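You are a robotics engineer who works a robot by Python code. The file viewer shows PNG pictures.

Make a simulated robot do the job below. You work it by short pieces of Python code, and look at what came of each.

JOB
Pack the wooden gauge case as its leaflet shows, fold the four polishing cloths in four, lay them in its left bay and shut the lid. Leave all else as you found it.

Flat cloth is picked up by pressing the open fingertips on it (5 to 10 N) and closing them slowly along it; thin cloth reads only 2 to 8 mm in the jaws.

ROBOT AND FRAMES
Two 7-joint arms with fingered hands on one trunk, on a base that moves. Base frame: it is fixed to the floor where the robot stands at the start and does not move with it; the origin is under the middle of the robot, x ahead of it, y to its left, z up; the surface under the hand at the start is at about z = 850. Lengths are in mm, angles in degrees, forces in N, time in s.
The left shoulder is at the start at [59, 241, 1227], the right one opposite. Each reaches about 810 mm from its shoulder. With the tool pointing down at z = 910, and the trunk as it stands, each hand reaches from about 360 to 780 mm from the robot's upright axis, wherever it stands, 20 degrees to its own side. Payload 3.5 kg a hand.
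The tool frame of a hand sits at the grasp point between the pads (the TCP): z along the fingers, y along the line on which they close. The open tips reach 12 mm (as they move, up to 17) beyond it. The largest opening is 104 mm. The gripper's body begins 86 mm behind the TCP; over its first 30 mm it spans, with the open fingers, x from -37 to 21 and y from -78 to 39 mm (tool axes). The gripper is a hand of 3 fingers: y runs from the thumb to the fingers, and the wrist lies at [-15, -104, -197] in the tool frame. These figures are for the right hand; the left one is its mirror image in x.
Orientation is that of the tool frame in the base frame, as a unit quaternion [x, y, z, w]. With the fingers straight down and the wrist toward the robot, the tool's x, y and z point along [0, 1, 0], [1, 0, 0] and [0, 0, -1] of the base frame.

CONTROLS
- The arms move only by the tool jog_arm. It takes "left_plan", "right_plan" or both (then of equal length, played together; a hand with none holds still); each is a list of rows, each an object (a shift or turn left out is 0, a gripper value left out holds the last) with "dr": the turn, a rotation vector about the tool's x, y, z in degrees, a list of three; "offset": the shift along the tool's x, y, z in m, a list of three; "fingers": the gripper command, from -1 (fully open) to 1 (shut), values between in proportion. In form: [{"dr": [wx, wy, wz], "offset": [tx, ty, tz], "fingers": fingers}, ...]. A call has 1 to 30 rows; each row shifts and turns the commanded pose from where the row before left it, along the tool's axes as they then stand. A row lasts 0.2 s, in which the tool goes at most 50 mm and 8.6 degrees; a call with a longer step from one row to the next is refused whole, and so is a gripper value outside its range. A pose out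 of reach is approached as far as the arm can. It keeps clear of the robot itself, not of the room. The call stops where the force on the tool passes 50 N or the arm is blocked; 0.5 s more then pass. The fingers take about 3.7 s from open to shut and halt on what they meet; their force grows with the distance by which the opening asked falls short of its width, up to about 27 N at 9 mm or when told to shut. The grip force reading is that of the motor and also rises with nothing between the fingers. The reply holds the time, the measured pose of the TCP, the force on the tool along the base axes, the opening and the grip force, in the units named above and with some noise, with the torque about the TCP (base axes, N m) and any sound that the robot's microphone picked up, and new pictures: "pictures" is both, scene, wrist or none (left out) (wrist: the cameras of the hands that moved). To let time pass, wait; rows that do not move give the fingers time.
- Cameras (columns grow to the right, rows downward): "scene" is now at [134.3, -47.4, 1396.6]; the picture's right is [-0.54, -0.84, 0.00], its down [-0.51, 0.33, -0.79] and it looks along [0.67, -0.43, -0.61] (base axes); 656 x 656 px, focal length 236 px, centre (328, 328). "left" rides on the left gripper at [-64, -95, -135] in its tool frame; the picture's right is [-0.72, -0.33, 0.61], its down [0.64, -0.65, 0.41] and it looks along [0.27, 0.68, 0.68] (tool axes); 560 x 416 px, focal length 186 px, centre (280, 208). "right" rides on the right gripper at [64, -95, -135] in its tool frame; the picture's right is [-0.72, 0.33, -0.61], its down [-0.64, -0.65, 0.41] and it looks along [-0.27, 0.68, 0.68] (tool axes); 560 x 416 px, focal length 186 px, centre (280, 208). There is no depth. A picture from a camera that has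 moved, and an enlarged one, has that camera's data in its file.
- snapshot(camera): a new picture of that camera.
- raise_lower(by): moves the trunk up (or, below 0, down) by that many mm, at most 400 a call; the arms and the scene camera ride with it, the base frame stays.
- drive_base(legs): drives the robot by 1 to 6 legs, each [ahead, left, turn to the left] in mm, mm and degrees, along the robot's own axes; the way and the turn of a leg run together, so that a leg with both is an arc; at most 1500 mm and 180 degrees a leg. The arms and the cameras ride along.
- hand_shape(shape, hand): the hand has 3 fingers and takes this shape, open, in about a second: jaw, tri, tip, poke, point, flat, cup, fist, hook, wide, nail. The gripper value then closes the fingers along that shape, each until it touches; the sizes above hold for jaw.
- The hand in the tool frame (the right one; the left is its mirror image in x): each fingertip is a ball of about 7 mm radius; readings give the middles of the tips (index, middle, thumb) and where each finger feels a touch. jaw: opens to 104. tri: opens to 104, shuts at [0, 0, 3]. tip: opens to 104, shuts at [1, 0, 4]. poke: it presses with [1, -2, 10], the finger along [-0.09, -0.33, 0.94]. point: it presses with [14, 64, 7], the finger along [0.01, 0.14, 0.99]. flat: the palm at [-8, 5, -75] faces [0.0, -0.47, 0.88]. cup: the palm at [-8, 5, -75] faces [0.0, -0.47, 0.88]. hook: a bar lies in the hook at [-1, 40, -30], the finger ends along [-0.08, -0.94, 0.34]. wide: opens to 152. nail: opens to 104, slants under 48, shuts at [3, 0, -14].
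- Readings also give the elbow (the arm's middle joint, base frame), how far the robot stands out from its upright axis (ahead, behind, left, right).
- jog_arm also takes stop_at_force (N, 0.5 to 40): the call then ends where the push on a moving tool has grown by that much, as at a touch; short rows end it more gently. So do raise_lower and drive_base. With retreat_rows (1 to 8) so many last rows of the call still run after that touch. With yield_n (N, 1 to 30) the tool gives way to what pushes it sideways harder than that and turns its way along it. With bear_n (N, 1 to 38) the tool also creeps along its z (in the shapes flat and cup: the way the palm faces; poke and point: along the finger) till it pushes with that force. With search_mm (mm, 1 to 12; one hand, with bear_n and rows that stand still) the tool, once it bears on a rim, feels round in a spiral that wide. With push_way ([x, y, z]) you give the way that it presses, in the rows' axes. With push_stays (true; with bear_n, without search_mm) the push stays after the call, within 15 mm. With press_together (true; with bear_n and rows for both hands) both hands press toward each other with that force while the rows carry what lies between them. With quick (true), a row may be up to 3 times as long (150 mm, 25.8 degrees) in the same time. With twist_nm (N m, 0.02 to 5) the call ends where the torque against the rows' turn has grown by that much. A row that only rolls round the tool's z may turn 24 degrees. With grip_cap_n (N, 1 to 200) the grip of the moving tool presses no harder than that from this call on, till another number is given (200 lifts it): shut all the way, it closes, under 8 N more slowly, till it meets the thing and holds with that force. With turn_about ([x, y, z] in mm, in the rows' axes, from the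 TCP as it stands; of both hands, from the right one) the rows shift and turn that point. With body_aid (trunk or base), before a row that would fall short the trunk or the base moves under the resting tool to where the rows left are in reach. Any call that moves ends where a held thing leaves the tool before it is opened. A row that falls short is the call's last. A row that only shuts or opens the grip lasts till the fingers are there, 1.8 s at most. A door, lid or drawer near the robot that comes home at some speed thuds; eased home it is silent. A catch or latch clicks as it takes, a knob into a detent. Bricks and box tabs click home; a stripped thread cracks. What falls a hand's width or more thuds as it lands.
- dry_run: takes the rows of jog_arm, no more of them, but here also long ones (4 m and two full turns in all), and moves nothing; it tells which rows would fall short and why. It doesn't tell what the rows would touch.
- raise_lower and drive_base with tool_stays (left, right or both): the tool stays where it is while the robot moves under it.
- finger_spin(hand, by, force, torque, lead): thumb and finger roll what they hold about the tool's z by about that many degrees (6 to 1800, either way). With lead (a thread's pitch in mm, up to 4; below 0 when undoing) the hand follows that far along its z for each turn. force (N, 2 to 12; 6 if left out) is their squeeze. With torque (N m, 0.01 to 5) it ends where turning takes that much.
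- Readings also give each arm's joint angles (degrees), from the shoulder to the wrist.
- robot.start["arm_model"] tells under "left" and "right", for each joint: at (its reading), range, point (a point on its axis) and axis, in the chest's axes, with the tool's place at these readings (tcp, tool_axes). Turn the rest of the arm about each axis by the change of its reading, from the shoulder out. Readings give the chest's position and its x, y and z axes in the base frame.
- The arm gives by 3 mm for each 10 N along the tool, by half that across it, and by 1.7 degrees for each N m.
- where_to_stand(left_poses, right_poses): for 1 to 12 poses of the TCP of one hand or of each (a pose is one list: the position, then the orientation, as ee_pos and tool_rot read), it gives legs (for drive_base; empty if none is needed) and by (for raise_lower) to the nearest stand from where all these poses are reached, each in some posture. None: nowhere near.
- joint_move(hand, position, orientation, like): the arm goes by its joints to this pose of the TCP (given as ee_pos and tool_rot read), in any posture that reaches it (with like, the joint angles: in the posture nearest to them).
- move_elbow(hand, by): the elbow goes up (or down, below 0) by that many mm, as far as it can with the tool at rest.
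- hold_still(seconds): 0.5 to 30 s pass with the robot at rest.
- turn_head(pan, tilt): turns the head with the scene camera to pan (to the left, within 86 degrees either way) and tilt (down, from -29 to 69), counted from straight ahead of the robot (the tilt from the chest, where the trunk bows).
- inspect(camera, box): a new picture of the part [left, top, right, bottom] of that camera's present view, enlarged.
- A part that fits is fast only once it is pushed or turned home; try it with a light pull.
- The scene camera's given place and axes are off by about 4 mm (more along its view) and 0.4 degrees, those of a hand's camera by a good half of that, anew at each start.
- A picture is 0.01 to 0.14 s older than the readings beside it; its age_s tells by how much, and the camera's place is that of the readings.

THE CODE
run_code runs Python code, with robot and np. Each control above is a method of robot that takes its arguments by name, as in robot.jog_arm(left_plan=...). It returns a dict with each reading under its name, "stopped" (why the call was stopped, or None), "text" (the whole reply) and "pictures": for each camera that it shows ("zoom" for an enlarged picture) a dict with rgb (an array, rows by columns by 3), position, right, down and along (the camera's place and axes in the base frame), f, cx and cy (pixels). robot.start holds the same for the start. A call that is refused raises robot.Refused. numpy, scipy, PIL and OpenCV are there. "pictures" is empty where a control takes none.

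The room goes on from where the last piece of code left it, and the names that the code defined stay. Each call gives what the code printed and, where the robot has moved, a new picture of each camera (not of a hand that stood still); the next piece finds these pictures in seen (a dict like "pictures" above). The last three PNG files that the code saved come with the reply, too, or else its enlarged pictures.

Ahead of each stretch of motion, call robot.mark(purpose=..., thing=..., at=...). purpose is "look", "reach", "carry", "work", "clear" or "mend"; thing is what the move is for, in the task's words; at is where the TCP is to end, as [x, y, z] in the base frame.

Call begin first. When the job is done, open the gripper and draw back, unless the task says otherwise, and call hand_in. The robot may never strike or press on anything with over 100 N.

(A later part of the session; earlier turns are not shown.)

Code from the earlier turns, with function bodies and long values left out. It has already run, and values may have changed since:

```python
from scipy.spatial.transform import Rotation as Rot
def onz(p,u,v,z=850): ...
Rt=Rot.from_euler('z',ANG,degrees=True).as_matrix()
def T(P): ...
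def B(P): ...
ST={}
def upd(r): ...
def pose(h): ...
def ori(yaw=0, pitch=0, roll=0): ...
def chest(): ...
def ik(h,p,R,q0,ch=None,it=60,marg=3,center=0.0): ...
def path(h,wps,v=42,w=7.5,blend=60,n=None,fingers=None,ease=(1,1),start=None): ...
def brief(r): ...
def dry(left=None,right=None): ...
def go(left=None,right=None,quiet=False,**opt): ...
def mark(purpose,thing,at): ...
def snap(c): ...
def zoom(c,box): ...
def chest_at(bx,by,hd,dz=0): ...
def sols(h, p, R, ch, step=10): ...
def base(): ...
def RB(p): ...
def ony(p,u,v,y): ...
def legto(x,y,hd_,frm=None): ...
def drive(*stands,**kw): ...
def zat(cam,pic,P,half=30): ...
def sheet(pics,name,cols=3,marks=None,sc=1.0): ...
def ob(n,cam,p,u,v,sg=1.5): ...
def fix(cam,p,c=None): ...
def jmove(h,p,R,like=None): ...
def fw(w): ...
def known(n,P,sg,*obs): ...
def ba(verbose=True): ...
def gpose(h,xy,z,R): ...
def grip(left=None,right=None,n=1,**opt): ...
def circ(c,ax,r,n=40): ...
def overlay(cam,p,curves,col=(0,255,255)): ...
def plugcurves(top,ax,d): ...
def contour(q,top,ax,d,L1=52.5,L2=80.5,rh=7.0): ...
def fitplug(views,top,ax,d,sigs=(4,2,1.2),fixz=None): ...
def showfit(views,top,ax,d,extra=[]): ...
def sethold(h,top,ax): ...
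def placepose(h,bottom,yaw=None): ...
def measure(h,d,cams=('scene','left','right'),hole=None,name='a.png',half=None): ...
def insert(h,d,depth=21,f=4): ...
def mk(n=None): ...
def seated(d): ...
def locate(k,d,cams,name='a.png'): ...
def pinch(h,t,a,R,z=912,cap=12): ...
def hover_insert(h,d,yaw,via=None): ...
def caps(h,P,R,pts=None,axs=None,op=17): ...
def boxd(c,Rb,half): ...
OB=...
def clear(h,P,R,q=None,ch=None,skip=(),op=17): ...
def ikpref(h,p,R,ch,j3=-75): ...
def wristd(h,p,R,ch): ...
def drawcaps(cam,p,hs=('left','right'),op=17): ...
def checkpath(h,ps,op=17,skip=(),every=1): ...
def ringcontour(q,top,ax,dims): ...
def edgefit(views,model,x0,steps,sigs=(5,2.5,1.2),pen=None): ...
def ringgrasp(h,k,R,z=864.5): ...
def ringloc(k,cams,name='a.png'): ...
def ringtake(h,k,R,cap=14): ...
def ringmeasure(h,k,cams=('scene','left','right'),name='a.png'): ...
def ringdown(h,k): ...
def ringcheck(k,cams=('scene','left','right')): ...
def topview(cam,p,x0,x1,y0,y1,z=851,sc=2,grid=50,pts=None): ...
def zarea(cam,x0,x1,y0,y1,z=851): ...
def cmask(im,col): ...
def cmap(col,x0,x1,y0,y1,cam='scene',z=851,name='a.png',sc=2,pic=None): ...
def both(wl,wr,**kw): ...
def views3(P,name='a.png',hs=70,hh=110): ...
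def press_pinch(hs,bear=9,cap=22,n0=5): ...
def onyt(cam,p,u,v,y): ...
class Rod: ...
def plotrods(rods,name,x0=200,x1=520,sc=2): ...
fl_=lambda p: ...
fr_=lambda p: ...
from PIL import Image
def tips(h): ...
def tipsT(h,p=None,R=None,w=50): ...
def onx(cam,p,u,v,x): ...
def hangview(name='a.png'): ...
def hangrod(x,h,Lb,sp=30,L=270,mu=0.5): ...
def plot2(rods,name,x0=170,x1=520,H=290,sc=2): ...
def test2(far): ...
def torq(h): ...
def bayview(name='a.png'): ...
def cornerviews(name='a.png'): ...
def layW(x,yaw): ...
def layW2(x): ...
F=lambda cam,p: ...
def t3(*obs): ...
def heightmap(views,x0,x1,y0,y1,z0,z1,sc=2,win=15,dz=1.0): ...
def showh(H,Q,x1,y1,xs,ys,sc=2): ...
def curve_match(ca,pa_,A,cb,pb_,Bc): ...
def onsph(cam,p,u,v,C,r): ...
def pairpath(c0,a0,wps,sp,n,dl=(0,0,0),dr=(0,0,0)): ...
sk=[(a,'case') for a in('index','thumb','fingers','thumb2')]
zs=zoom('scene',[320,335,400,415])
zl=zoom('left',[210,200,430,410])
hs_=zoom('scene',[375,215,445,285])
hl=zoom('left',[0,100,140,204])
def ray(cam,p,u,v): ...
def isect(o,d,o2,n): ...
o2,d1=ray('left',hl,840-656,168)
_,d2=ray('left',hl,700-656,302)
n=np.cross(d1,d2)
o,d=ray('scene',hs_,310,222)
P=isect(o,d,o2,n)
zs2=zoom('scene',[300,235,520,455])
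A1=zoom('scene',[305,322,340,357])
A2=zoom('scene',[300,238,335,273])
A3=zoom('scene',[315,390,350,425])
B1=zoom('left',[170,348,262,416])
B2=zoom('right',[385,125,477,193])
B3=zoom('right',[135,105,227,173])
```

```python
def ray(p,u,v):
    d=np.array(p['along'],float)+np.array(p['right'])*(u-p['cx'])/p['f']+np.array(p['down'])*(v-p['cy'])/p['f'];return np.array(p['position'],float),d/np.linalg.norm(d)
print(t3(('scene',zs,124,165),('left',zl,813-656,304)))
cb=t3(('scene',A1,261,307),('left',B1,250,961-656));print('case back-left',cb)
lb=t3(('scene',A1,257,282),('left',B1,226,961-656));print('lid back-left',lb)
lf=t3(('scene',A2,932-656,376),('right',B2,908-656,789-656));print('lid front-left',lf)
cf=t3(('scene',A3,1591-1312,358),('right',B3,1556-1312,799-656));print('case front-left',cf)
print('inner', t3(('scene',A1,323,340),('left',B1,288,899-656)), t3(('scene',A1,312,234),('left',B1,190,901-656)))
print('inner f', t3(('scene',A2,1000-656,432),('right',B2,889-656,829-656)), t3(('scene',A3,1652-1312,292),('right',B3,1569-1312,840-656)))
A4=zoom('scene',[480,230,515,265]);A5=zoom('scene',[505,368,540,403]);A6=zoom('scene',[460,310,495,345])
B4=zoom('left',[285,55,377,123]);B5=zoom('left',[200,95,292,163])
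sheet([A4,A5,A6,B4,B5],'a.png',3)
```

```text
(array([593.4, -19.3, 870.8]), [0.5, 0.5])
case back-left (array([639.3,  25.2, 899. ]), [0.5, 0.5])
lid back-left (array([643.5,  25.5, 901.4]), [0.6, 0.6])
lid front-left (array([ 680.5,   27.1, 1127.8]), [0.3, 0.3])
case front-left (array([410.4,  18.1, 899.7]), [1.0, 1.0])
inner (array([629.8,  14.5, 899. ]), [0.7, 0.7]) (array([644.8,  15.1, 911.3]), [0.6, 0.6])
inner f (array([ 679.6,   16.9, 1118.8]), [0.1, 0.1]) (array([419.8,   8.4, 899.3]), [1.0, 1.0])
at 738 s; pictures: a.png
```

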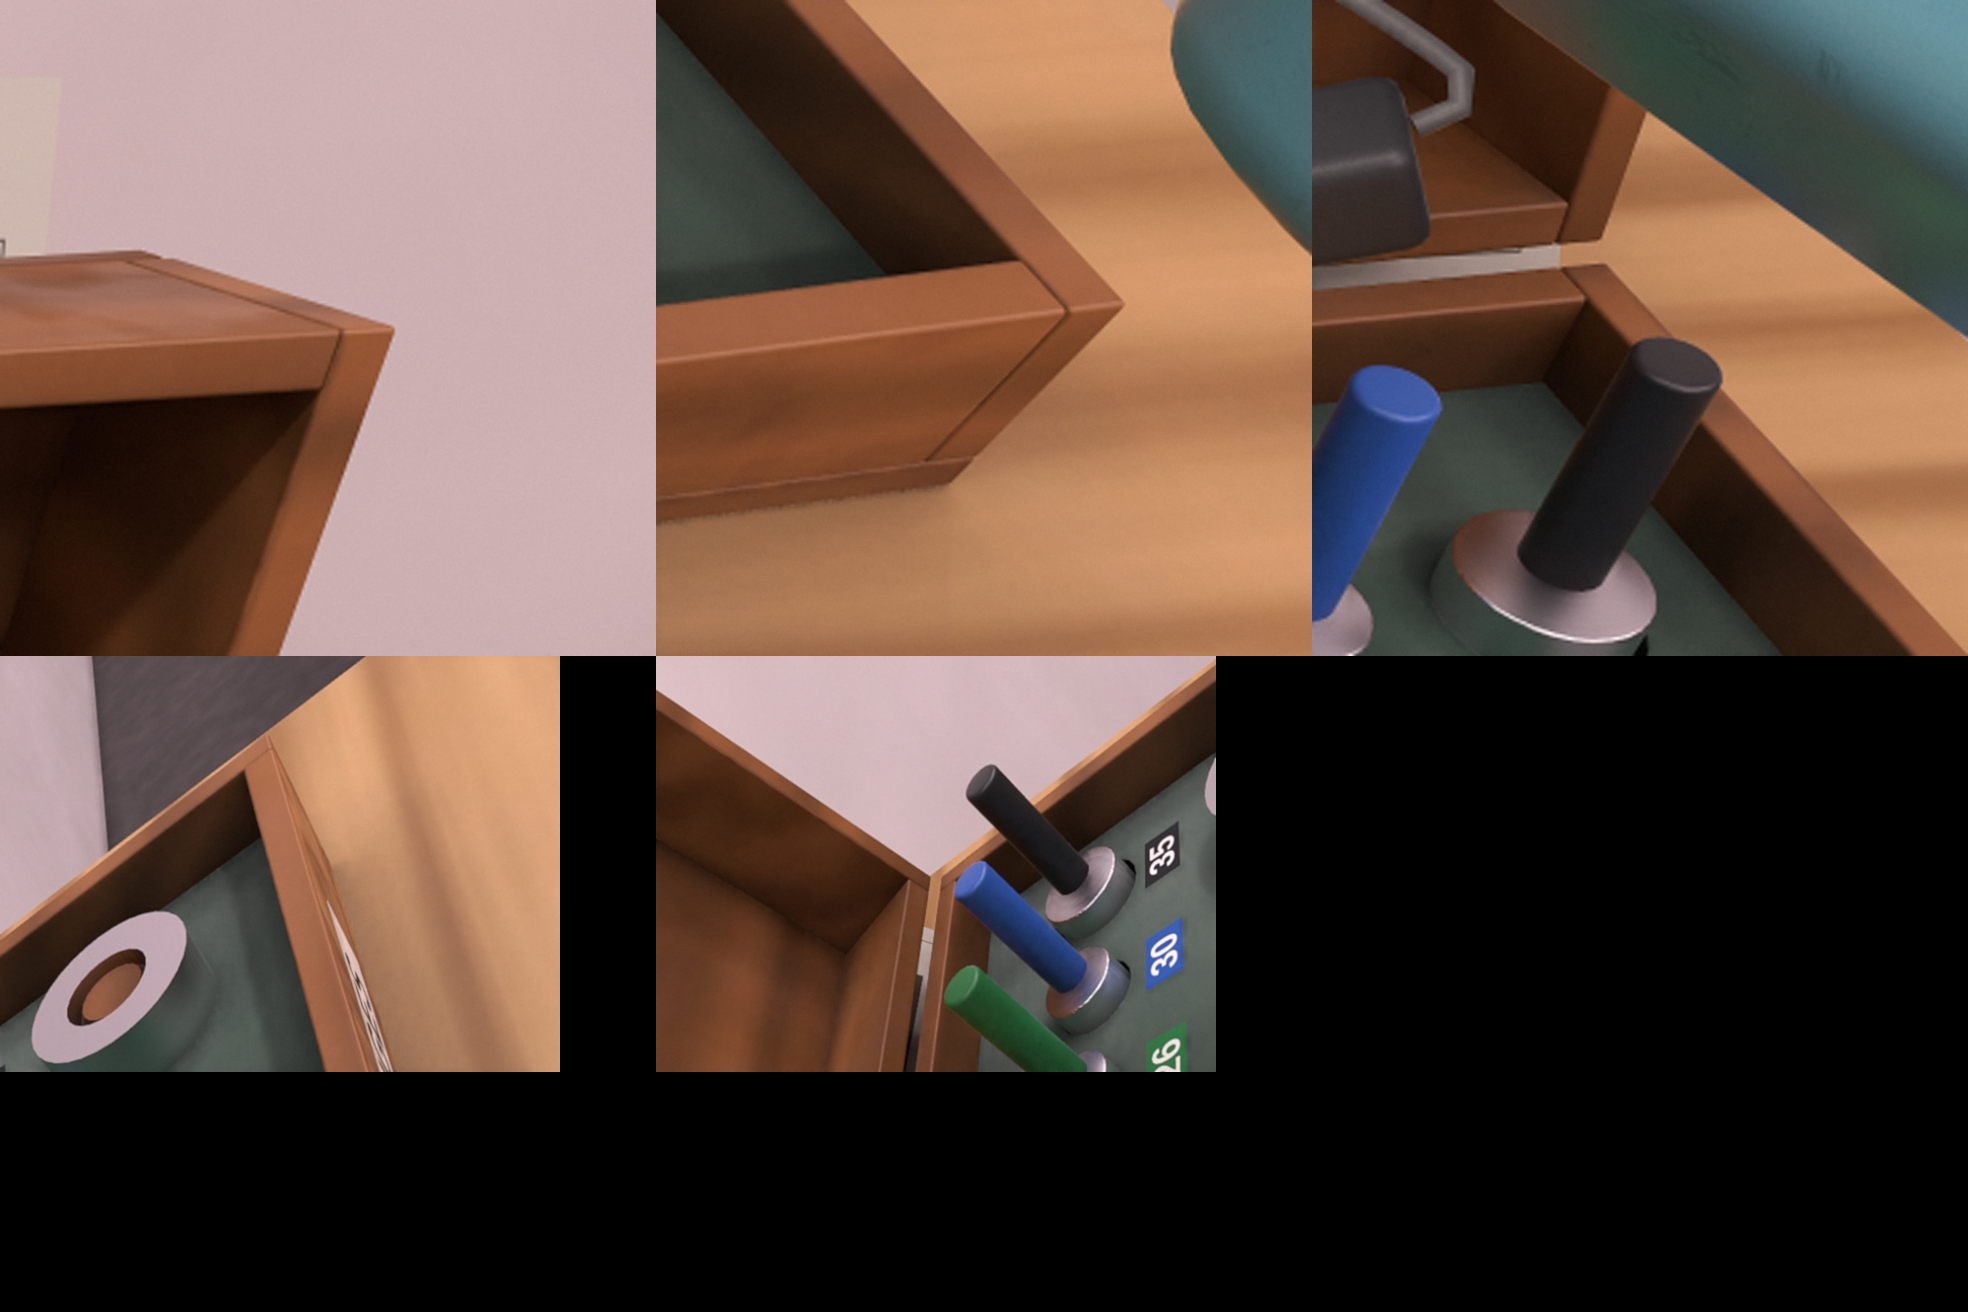

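```python
print(t3(('scene',A5,1124-656,304),('left',B4,269,738-656)), onz(fix('scene',A5),1124-656,304,899.3))
print(t3(('scene',A6,1606-1312,264),('left',B5,937-656,873-656)), onz(fix('scene',A6),1606-1312,264,899.3))
print(onz(fix('scene',A4),395,328,1127.8), onz(fix('scene',A2),932-656,376,1127.8), onz(fix('scene',A1),261,307,899.3), onz(fix('scene',A3),1591-1312,358,899.3))
print(OB)
```

```text
(array([ 428. , -484.5,  896. ]), [0.1, 0.1]) [ 217.1 -604.7  899.3]
(array([ 653.1, -470.1,  902.9]), [1.4, 1.4]) [ 432.3 -683.   899.3]
[ 473.7 -698.2 1127.8] [ 642.4 -227.9 1127.8] [ 602.1 -213.4  899.3] [ 386.9 -135.8  899.3]
{'lid': <function boxd.<locals>.<lambda> at 0x7fc6bc283240>, 'case': <function boxd.<locals>.<lambda> at 0x7fc6bc283060>, 'leaflet': <function boxd.<locals>.<lambda> at 0x7fc6bc282fc0>, 'wall': <function <lambda> at 0x7fc6bc283600>, 'table': <function <lambda> at 0x7fc6bc2834c0>}
at 738 s; pictures: none, as the robot has not moved
```

```python
CY=1.9
Rc=Rot.from_euler('z',CY,degrees=True).as_matrix()
BAR=np.array([724.,-222.,1150.]);HG=np.array([649.5,-224.5,899.])
def barat(a,bar=None):  # a = degrees shut from the present opening
    bar=BAR if bar is None else bar
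    return HG+Rc@Rot.from_euler('y',-a,degrees=True).as_matrix()@Rc.T@(bar-HG)
def pit(a): return np.interp(a,[0,99.3],[5,62])
def gp(a,d=3.,bar=None):
    R=ori(CY,pit(a));return barat(a,bar)+R[:,2]*d+R[:,0]*2,R
print([np.round(barat(a)) for a in (0,30,60,99.3)])
P0,R0g=gp(0)
WR=[((548,-140,1010),ori(55,10)),((555,-190,1120),ori(18,5)),((640,-221,1200),ori(CY,5)),(P0-R0g[:,2]*42,R0g)]
Rp=path('right',WR,v=40,blend=50)
o=checkpath('right',Rp,op=32,skip=sk)
q=np.array(ST['right_joint angles'])
for x in Rp: q,e,_=ik('right',x[0],x[1],q)
for a in np.linspace(0,99.3,12):
    p,R=gp(a);q,e,er=ik('right',p,R,q);print(round(a),np.round(p),np.round(q),round(e,1),clear('right',p,R,q,None,[(n,k) for n in ('index','thumb','fingers','thumb2') for k in ('lid','case')],10))
arc=[[*gp(a),None] for a in np.linspace(0,99.3,14)]
dry(None,Rp+arc)
```

```text
[array([ 724., -222., 1150.]), array([ 589., -226., 1154.]), array([ 469., -230., 1089.]), array([ 390., -233.,  932.])]
((41.4, 'thumb/lid'), np.float64(0.2)) max ik err 0.2 [107.  19. -74.  29.  73. -67.   8.]
0 [ 724. -220. 1147.] [103.  22. -75.  35.  71. -63.  11.] 0.2 (87.1, 'palm/lid')
9 [ 684. -221. 1156.] [101.  38. -77.  67.  65. -64.  29.] 0.1 (89.1, 'palm/lid')
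18 [ 643. -223. 1158.] [ 99.  48. -77.  88.  59. -63.  40.] 0.0 (100.0, 'palm/lid')
27 [ 603. -224. 1154.] [ 96.  57. -77. 104.  52. -62.  50.] 0.1 (120.7, 'palm/lid')
36 [ 563. -225. 1143.] [ 93.  66. -77. 118.  42. -61.  60.] 0.1 (147.5, 'palm/lid')
45 [ 526. -227. 1126.] [ 87.  73. -77. 130.  30. -59.  70.] 0.1 (177.5, 'palm/lid')
54 [ 491. -228. 1104.] [ 80.  80. -79. 139.  13. -58.  81.] 0.2 (208.9, 'palm/lid')
63 [ 461. -229. 1076.] [ 64.  84. -76. 141.  -9. -52.  93.] 14.4 (201.0, 'thumb/table')
72 [ 435. -230. 1045.] [ 45.  85. -75. 141. -39. -56. 110.] 15.8 (165.8, 'wrist/table')
81 [ 415. -230. 1009.] [ 36.  82. -80. 141. -55. -66. 115.] 2.3 (124.1, 'wrist/table')
90 [ 401. -231.  971.] [ 30.  77. -84. 134. -70. -73. 121.] 0.1 (70.5, 'wrist/table')
99 [ 392. -231.  931.] [ 26.  70. -87. 122. -81. -78. 128.] 0.2 (11.9, 'wrist/table')
30 rows: right hand would fall short: row 26, 27, 28 (row 26: joint 4 at its end (1 is at the shoulder); short by 35.0 mm and 4.0 degrees; another posture of the arm reaches the last pose; with body_aid the robot looks for a place from which the rows are in reach)
at 738 s; pictures: scene
```

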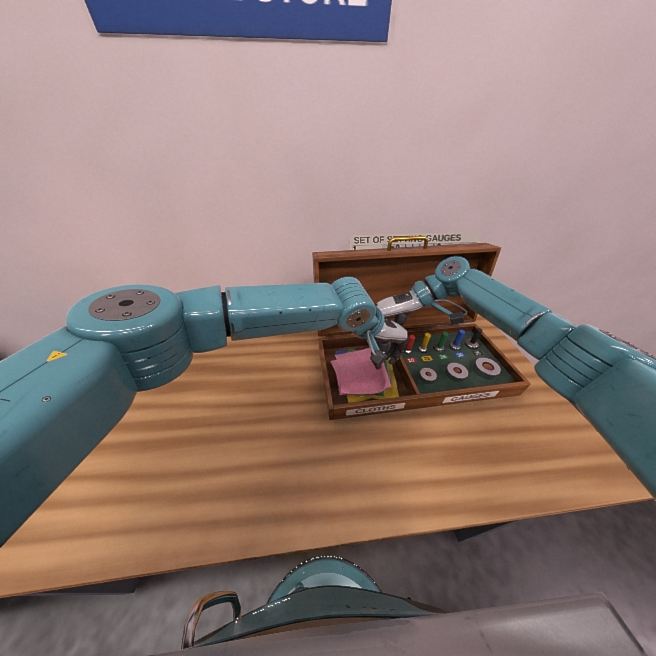

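```python
def pit(a): return np.interp(a,[0,45,99.3],[5,36,57])
for dz in (80,120,160):
    q=np.array([103,22,-75,35,71,-63,11.]);out=[]
    for a in np.linspace(0,99.3,12):
        p,R=gp(a);q,e,er=ik('right',p-[0,0,dz],R,q);out.append(np.r_[q,e])
    out=np.array(out);print(dz,'min',np.round(out.min(0)),'max',np.round(out.max(0)))
def bp(p,R): return list(map(float,B(p)))+list(map(float,Rot.from_matrix(Rt@R).as_quat()))
print(robot.where_to_stand(right_poses=[bp(*gp(a)) for a in np.linspace(0,99.3,10)])['text'])
```

```text
80 min [ 31.  25. -96.  43. -79. -80.  17.   0.] max [ 94.  78. -77. 137.  69. -53. 134.   0.]
120 min [ 25.  26. -92.  43. -82. -79.  18.   0.] max [ 90.  75. -78. 131.  67. -51. 138.   0.]
160 min [ 21.  25. -88.  41. -86. -78.  18.   0.] max [ 87.  70. -77. 125.  67. -47. 144.   0.]
legs: [[75.0, 0.0, 0.0]]
by: 100.0
at 738 s; pictures: scene
```

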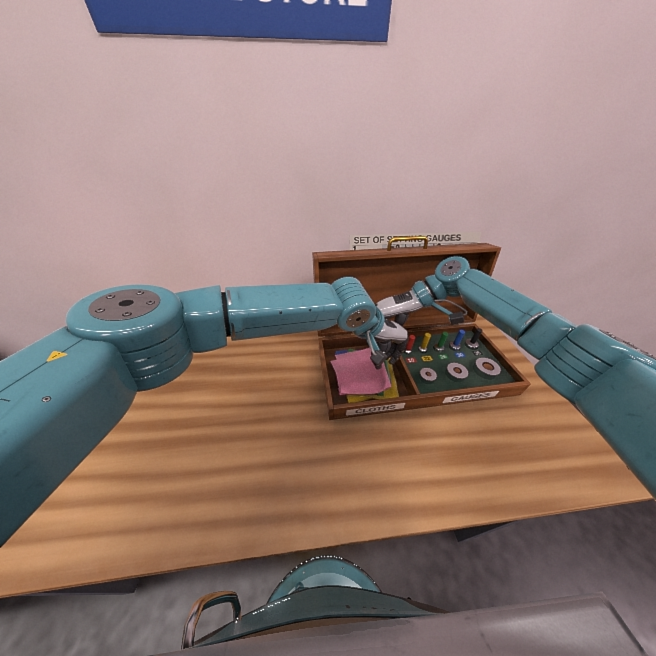

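```python
mark('clear','polishing cloths',(528,-122,1078))
r=upd(robot.raise_lower(by=120));brief(r)
print(chest())
P0,R0g=gp(0)
WR=[((560,-165,1135),ori(45,8)),((620,-212,1200),ori(10,5)),(P0-R0g[:,2]*42,R0g)]
Rp=path('right',WR,v=40,blend=50)
o=checkpath('right',Rp,op=32,skip=sk)
arc=[[*gp(a),None] for a in np.linspace(0,99.3,14)]
dry(None,Rp+arc)
```

```text
t=739.9 stopped=None
L p=[ 482.6 -119.8 1076.6] ori=[-64.1   0.    0.1] F=[-0.5  0.4  0.1] w=21.7 gf=0.1 jaw q=[68, -11, -66, 59, 56, -63, -2]
R p=[ 571.3 -124.4 1076.2] ori=[85.8 15.4  0.3] F=[ 0.1 -0.4  0.7] w=19.8 gf=0.0 jaw q=[67, 16, -26, 33, 82, -90, -85]
(array([   6.7,   61.8, 1350.2]), array([[ 1.,  0.,  0.],
       [-0.,  1., -0.],
       [-0.,  0.,  1.]]))
((41.4, 'thumb/lid'), np.float64(0.0)) max ik err 0.3 [ 86.  10. -31.  21.  34. -60.  -2.]
29 rows: every row is in reach
at 740 s; pictures: scene, right, left
```

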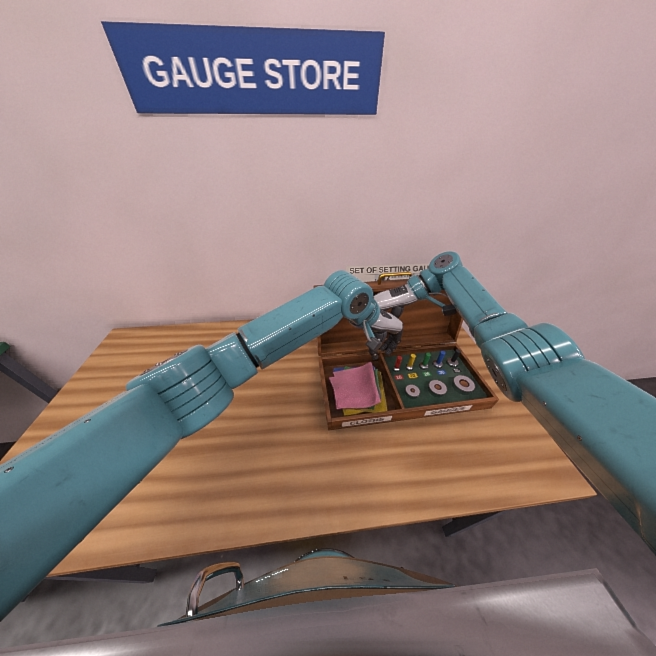

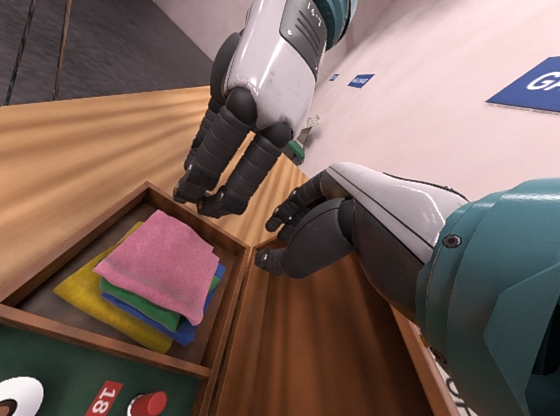

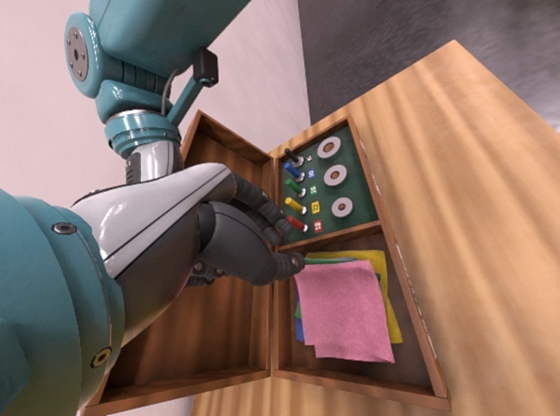

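```python
mark('reach','lid of the gauge case',P0)
WL=[((465,0,1095),ori(-50)),((410,200,1110),ori(-30))]
WR=[((565,-160,1135),ori(50,9)),((625,-212,1198),ori(12,5)),(P0-R0g[:,2]*40,R0g)]
L,Rr_=both(WL,WR,v=36,blend=50,fl=fw(60),fr=fw(34))
checkpath('right',Rr_,op=17,skip=sk);checkpath('left',L,op=30,skip=sk)
if dry(L,Rr_):
    go(L,Rr_)
    s=fix('scene',snap('scene'))
    z1=zat('scene',s,BAR,35);z2=zat('right',fix('right',snap('right')),BAR,70);z3=zat('left',fix('left',snap('left')),BAR,40)
    sheet([z1,z2,z3],'a.png',3,marks=[[BAR]]*3)
    zc=zoom('scene',[312,330,502,440]);Image.fromarray(zc['rgb']).save('b.png')
```

```text
((40.7, 'thumb/lid'), np.float64(0.0)) max ik err 0.2 [ 86.  10. -31.  21.  35. -60.  -2.]
((156.6, 'fingers/lid'), np.float64(0.0)) max ik err 0.1 [ 52.  47. -53. 129.  49. -81.  38.]
15 rows: every row is in reach
t=743.4 stopped=None
L p=[ 408.7  199.4 1111.7] ori=[-30.1  -0.   -0.1] F=[-0.1 -0.1  0.3] w=58.1 gf=0.1 jaw q=[60, 50, -61, 129, 51, -76, 42]
R p=[ 719.4 -219.9 1188.8] ori=[ 2.1  5.  -0. ] F=[ 0.5 -0.4  0.3] w=31.5 gf=0.1 jaw q=[86, 11, -30, 22, 34, -60, -2]
left joints allow a turn about the tool's z of: [210.0, -120.0]
right joints allow a turn about the tool's z of: [30.0, 0.0]
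at 743 s; pictures: scene, right, left, a.png, b.png
```

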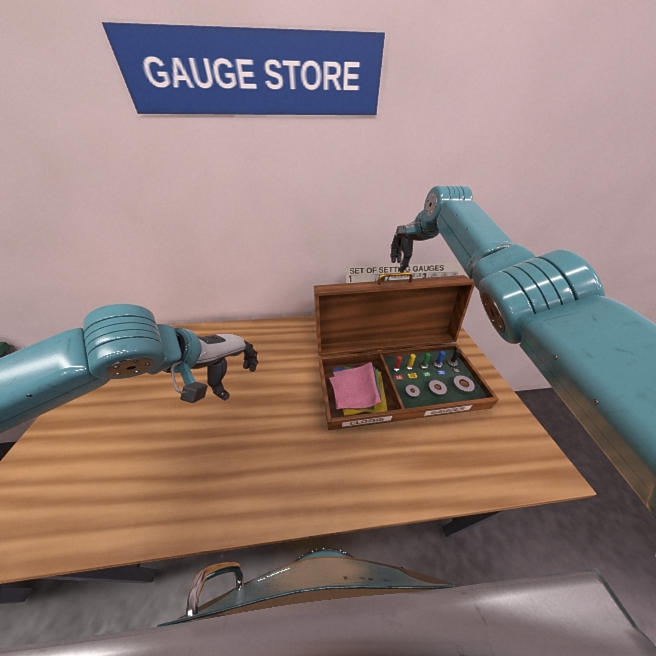

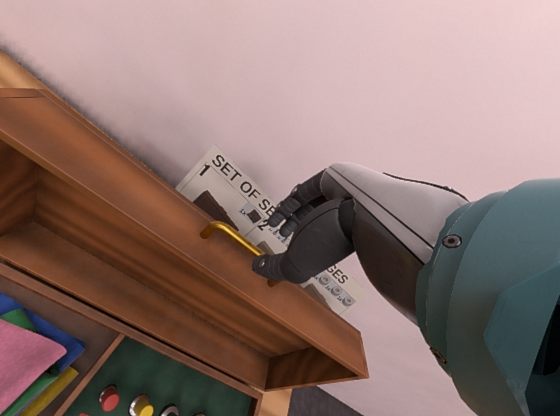

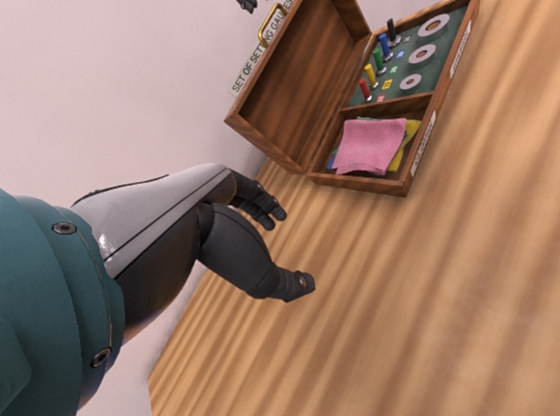

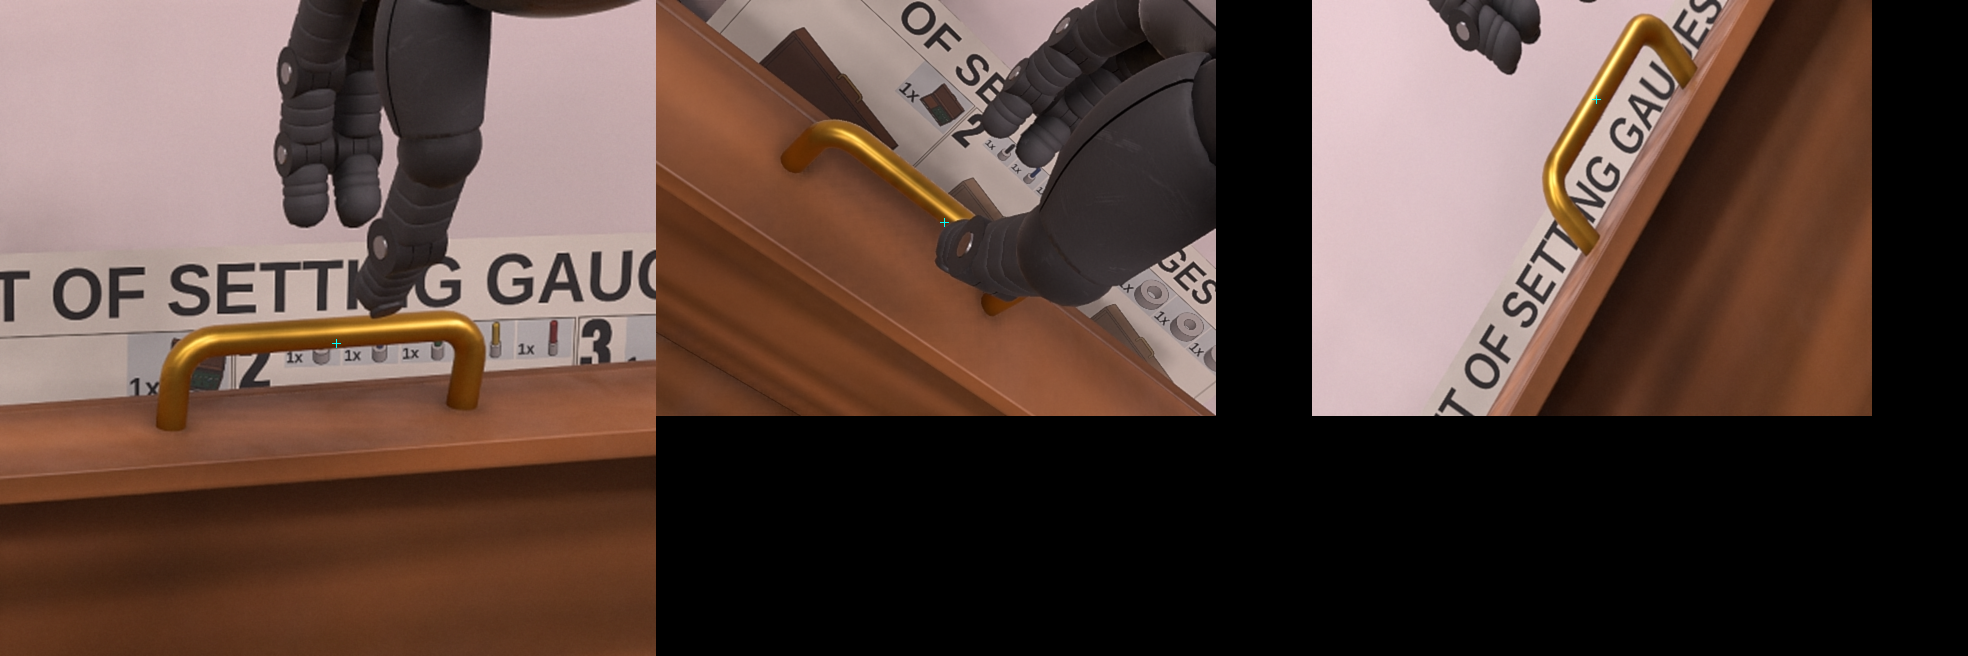

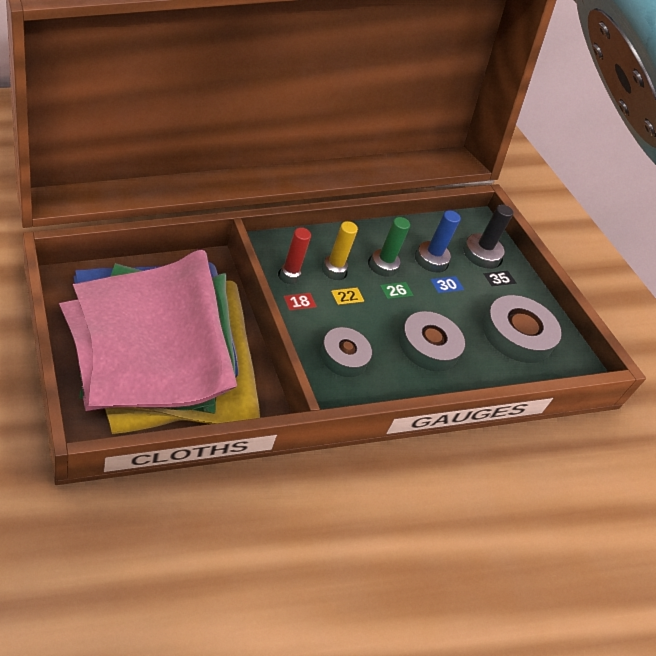

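```python
def plane(cam,p,a,b):
    o,d1=ray(fix(cam,p),*a);_,d2=ray(fix(cam,p),*b);n=T(np.cross(d1,d2));n/=np.linalg.norm(n);return T(o),n
PL=[plane('scene',z1,(220,338),(430,327)),plane('right',z2,(860-656,146),(950-656,207)),plane('left',z3,(1566-1312,154),(1625-1312,50))]
for y in(-200,-222):
    A=np.array([[n[0],n[2]] for o,n in PL]);b=np.array([n@o-n[1]*y for o,n in PL])
    x=np.linalg.lstsq(A,b,rcond=None)[0];print(y,x,A@x-b,[np.linalg.solve(A[[i,j]],b[[i,j]]) for i,j in((0,1),(1,2))])
print('feet',t3(('scene',z1,172,425),('right',z2,795-656,160),('left',z3,1588-1312,243)),t3(('scene',z1,462,404),('right',z2,996-656,303),('left',z3,1686-1312,77)))
c1=zoom('scene',[322,352,392,422]);c2=zoom('scene',[388,340,483,410]);c3=zoom('left',[315,100,440,193])
sheet([c1,c2,c3],'a.png',3)
```

```text
-200 [ 726.4 1149.4] [ 0.7 -0.3 -0.4] [array([ 724.9, 1151. ]), array([ 726.3, 1148.9])]
-222 [ 728.6 1148.9] [ 0. -0. -0.] [array([ 728.6, 1149. ]), array([ 728.6, 1148.9])]
feet (array([ 719.1, -171.9, 1124.1]), [1.0, 0.2, 0.7]) (array([ 724.4, -273.4, 1123. ]), [1.1, 0.7, 0.5])
at 743 s; pictures: a.png
```

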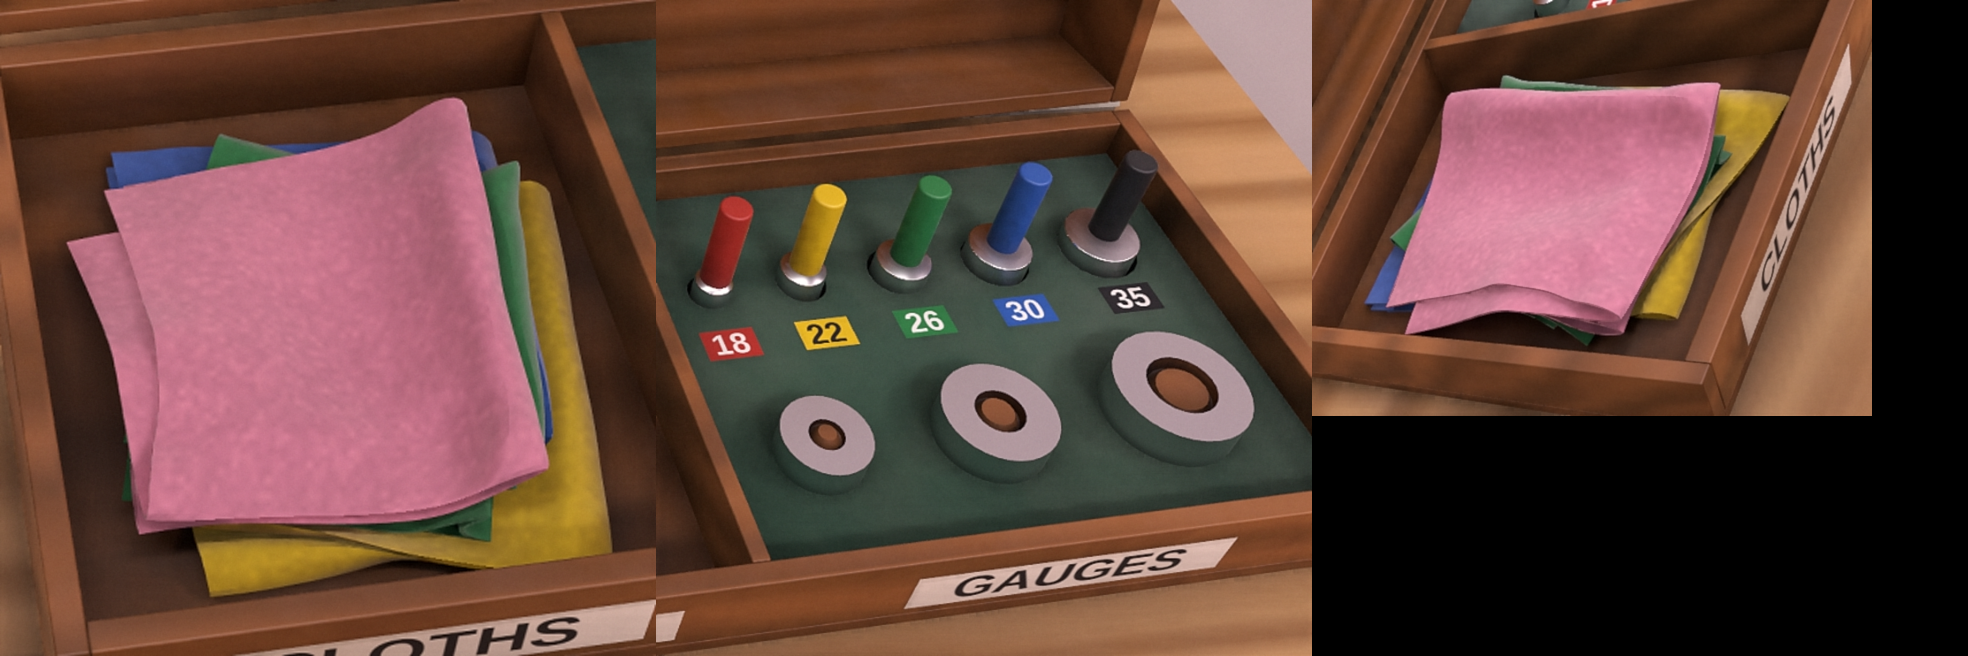

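```python
BAR=np.array([727.3,-222.,1149.5])
P0,R0g=gp(0,d=3.)
mark('reach','lid of the gauge case',P0)
Rp=path('right',[(P0-R0g[:,2]*20,R0g),(P0,R0g)],v=14,blend=8)
r=go(None,Rp)
r=grip(None,1,n=1,grip_cap_n=200)
print([l for l in r['text'].split('\n') if 'right_finger' in l])
s=fix('scene',snap('scene'))
z1=zat('scene',s,BAR,25);z2=zat('right',fix('right',snap('right')),BAR,50);z3=zat('left',fix('left',snap('left')),BAR,35)
sheet([z1,z2,z3],'a.png',3)
```

```text
t=745.0 stopped=None
L p=[ 408.7  199.1 1111.5] ori=[-30.2  -0.1   0. ] F=[ 0.6 -0.3  0.3] w=58.1 gf=0.0 jaw q=[60, 50, -61, 129, 51, -77, 42]
R p=[ 723.5 -218.8 1173.1] ori=[ 1.7  5.1 -0.3] F=[ 0.7 -0.6  0.2] w=31.5 gf=0.1 jaw q=[90, 7, -31, 10, 35, -54, -6]
right hand out of reach, approached as far as the arm can: row 3 (row 3: the arm is stretched; short by 11.0 mm and 0.0 degrees)
right joints allow a turn about the tool's z of: [20.0, 0.0]
t=746.7 stopped=None
L p=[ 408.6  199.2 1111.5] ori=[-30.2  -0.1   0. ] F=[ 0.3 -0.3  0.3] w=58.1 gf=0.1 jaw q=[60, 50, -61, 129, 51, -77, 42]
R p=[ 723.4 -218.7 1173. ] ori=[ 1.7  5.1 -0.3] F=[ 0.5 -0.4  0.4] w=0.0 gf=3.6 jaw q=[89, 7, -31, 10, 35, -54, -6]
left_mean force: [0.22, -0.22, 0.38]
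right_mean force: [0.31, -0.75, 0.28]
right joints allow a turn about the tool's z of: [20.0, 0.0]
['right_fingertips: [[6.0, 3.4, 4.4], [-11.3, 2.2, 4.2], [-1.3, -7.1, 2.9]]']
at 747 s; pictures: scene, right, a.png
```

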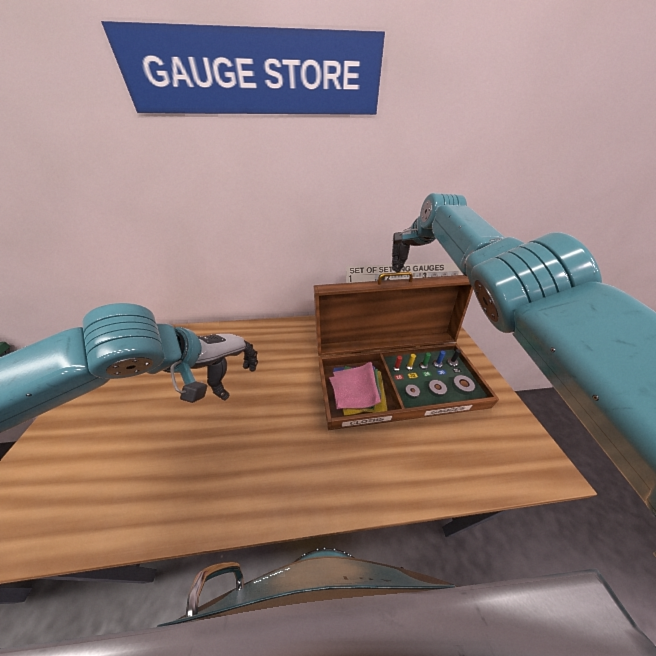

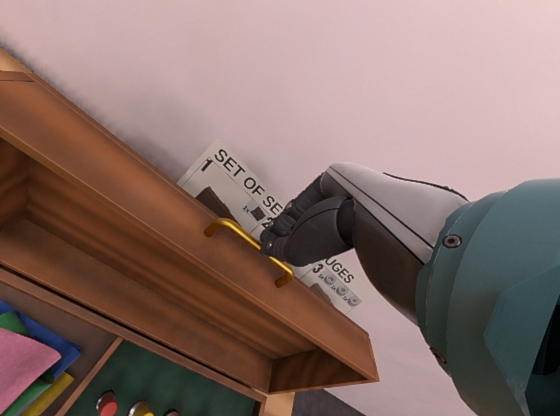

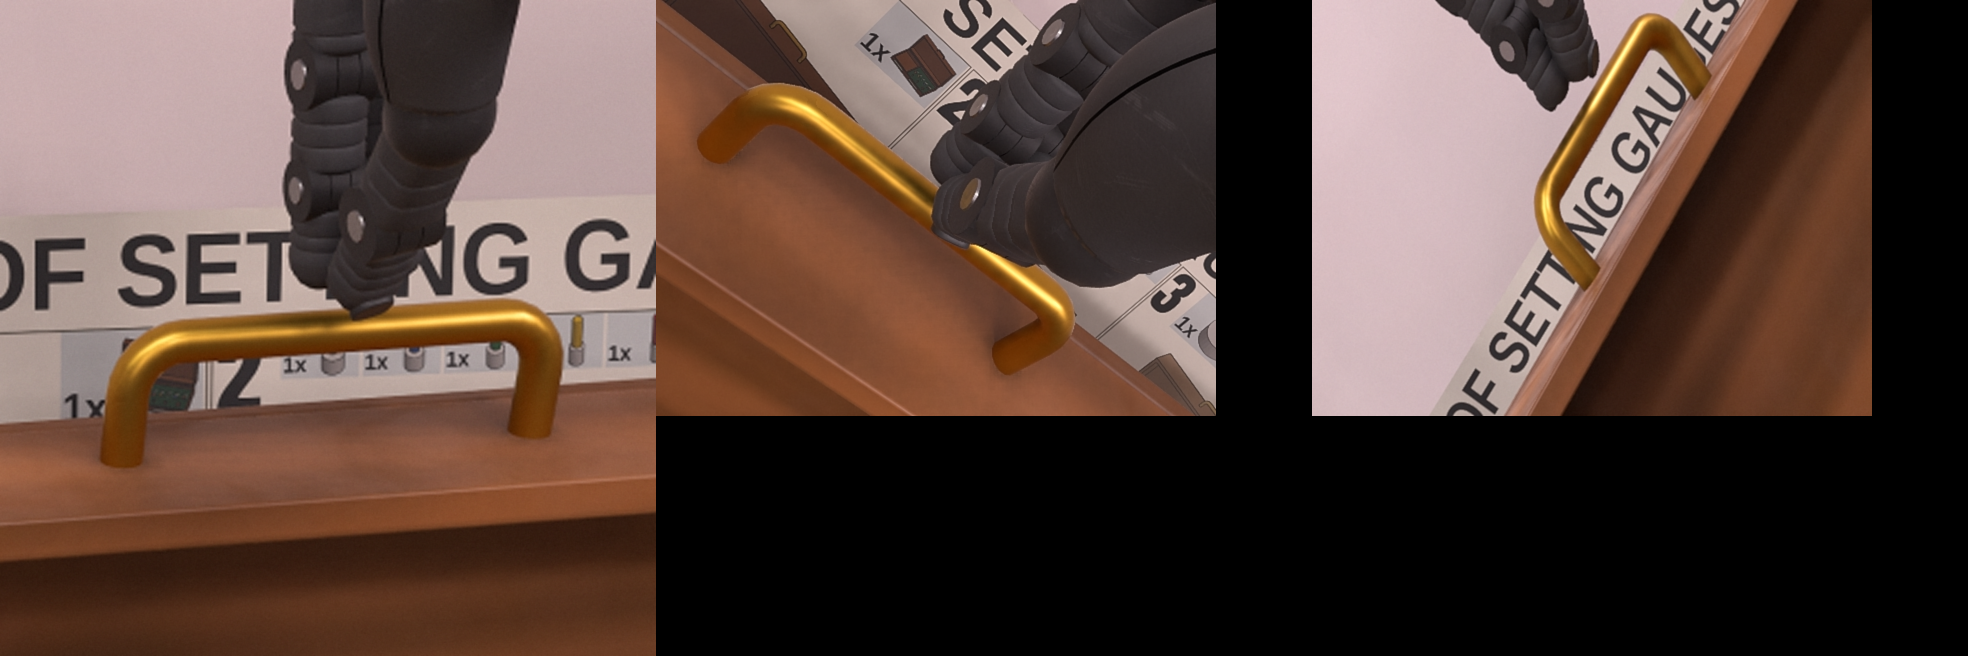

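```python
def pit(a): return np.interp(a,[0,45,99.3],[13,38,57])
P0,R0g=gp(0,d=3.)
Rp=path('right',[(P0-R0g[:,2]*18,R0g),(P0,R0g)],v=8,w=3,blend=6)
arc=[[*gp(a),None] for a in np.linspace(0,99.3,14)[1:]]
ok=dry(None,Rp+arc)
checkpath('right',Rp,op=15,skip=[(n,'lid') for n in('index','thumb')])
if ok:
    mark('mend','lid of the gauge case',P0)
    grip(None,fw(32))
    r=go(None,Rp)
    print(P0,np.linalg.norm(pose('right')[0]-P0))
    if np.linalg.norm(pose('right')[0]-P0)<3 and not r['stopped']:
        mark('reach','lid of the gauge case',P0)
        r=grip(None,1,n=1,grip_cap_n=200)
        print([l for l in r['text'].split('\n') if 'right_finger' in l])
    s=fix('scene',snap('scene'))
    z1=zat('scene',s,BAR,25);z2=zat('right',fix('right',snap('right')),BAR,50);z3=zat('left',fix('left',snap('left')),BAR,35)
    sheet([z1,z2,z3],'a.png',3)
```

```text
20 rows: every row is in reach
((22.9, 'thumb2/lid'), np.float64(10.3)) max ik err 12.3 [ 88.   7. -32.   5.  41. -42. -11.]
t=747.9 stopped=None
L p=[ 408.6  199.2 1111.5] ori=[-30.2  -0.1   0. ] F=[ 0.3 -0.1  0.4] w=58.1 gf=0.0 jaw q=[60, 50, -61, 129, 51, -77, 42]
R p=[ 723.4 -218.7 1173. ] ori=[ 1.7  5.1 -0.3] F=[ 0.4 -0.6  0.3] w=28.9 gf=0.0 jaw q=[89, 7, -31, 10, 35, -54, -6]
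left_mean force: [0.21, -0.23, 0.38]
right_mean force: [0.32, -0.75, 0.3]
right joints allow a turn about the tool's z of: [20.0, 0.0]
t=749.7 stopped=None
L p=[ 408.6  199.6 1111.8] ori=[-30.2  -0.1   0. ] F=[0.5 0.3 0.2] w=58.1 gf=0.0 jaw q=[60, 50, -61, 129, 51, -77, 42]
R p=[ 726.8 -219.9 1146.8] ori=[ 2.  12.8  0.1] F=[ 1.  -0.1  0.6] w=28.9 gf=0.1 jaw q=[72, 16, -30, 41, 31, -55, 4]
right joints allow a turn about the tool's z of: [50.0, -20.0]
[ 727.9 -220.  1146.6] 1.1797818540660112
t=751.3 stopped=None
L p=[ 408.7  199.2 1111.7] ori=[-30.2  -0.1   0. ] F=[0.4 0.4 0.5] w=58.1 gf=0.2 jaw q=[60, 50, -61, 129, 51, -77, 42]
R p=[ 725.3 -220.3 1140.6] ori=[ 1.9 12.6  0.1] F=[-3.1  1.3 -1.8] w=1.9 gf=26.6 jaw q=[71, 16, -30, 41, 31, -54, 4]
left_mean force: [0.31, 0.18, 0.33]
right_mean force: [0.02, -0.08, 0.44]
right_touch: [[5.2, 2.7, -3.1], [-7.8, 2.0, -1.8], [0.9, -2.3, -4.3]]
right joints allow a turn about the tool's z of: [50.0, -20.0]
['right_fingertips: [[6.5, 4.2, 2.1], [-10.1, 2.6, 0.9], [-0.4, -4.1, 0.9]]']
at 751 s; pictures: scene, right, a.png
```

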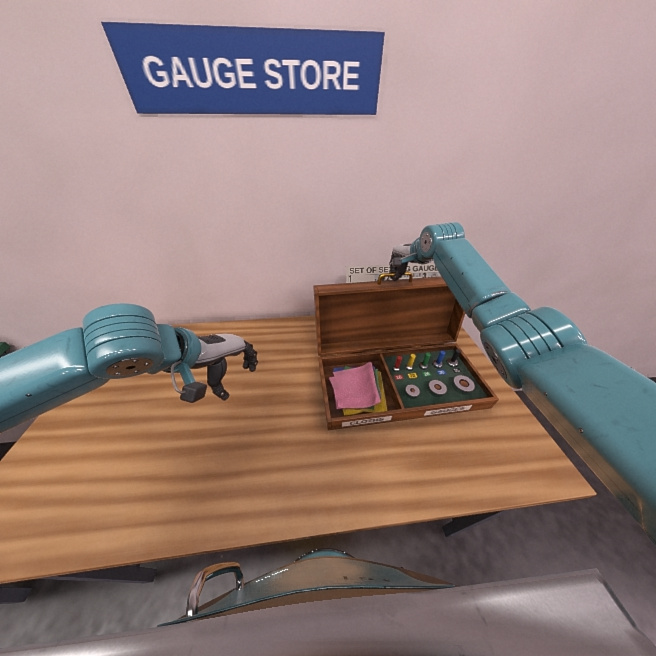

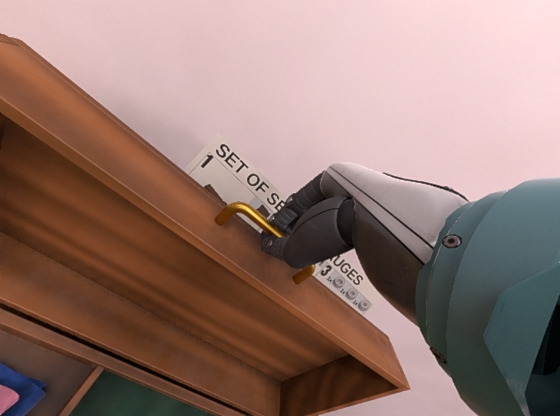

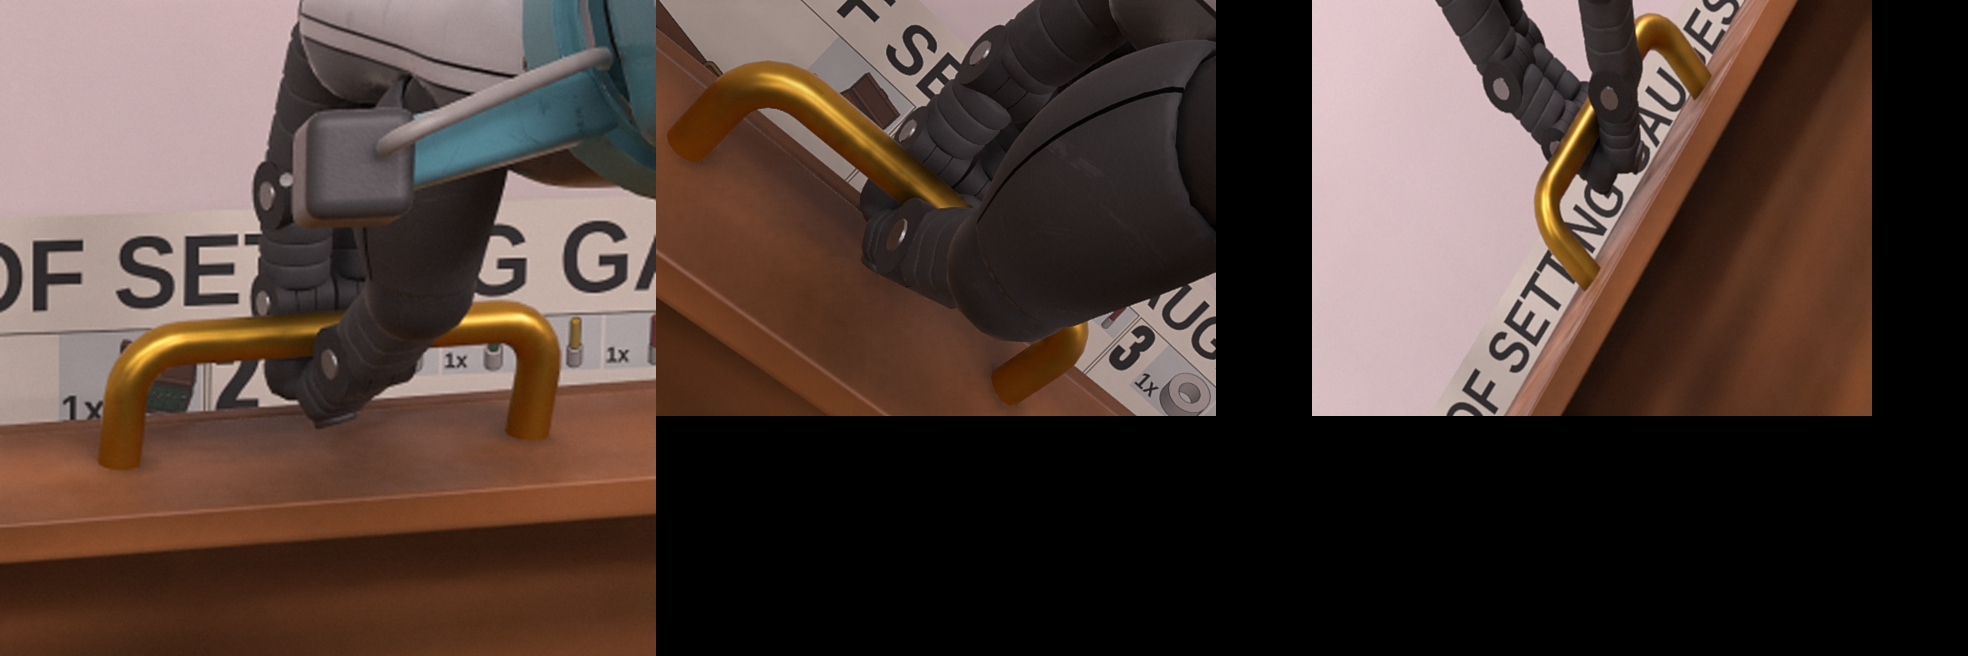

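```python
pc,Rcur=pose('right')
off=np.array([0,2.,-9.5]);BARg=pc+Rcur@off;print(BARg)
def pit(a): return np.interp(a,[0,45,99.3],[12.6,38,58])
def gq(a):
    R=ori(CY,pit(a));return barat(a,BARg)-R@off,R
def arcrows(a0,a1,n,e0=True,e1=True):
    t=np.linspace(0,1,201);v=np.ones_like(t)
    if e0:v=np.minimum(v,0.15+t*4)
    if e1:v=np.minimum(v,0.15+(1-t)*4)
    s=np.r_[0,np.cumsum((v[1:]+v[:-1])/2)];s/=s[-1]
    return [[*gq(a0+(a1-a0)*np.interp(k/n,t,s)),None] for k in range(1,n+1)]
mark('work','lid of the gauge case',gq(99.3)[0])
Rp=arcrows(0,50,13)
if dry(None,Rp+arcrows(50,99.3,10)):
    r=go(None,Rp,yield_n=8)
    print(gq(50)[0]);print([l for l in r['text'].split('\n') if 'right_finger' in l])
    s=fix('scene',snap('scene'));Pb=barat(50,BARg)
    sheet([zat('scene',s,Pb,60),zat('right',fix('right',snap('right')),Pb,60),snap('left')],'a.png',3)
```

```text
[ 725.2 -220.3 1150.3]
23 rows: every row is in reach
t=754.5 stopped=None
L p=[ 406.8  199.6 1112.3] ori=[-29.7  -0.1   0. ] F=[0.2 0.3 0. ] w=58.1 gf=0.0 jaw q=[60, 50, -61, 129, 51, -77, 43]
R p=[ 514.3 -225.3 1104.8] ori=[ 2.1 42.1 -0.1] F=[-6.9 -3.  14.2] w=1.1 gf=26.9 jaw q=[5, 34, -10, 120, 0, -40, 35]
right_touch: [[5.0, 3.5, 6.5], -, -]
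right joints allow a turn about the tool's z of: [50.0, -40.0]
[ 510.3 -227.5 1110. ]
['right_fingertips: [[5.0, 4.7, 3.1], [-10.1, 2.6, 0.9], [-1.2, -1.9, 0.0]]']
at 754 s; pictures: scene, right, a.png
```

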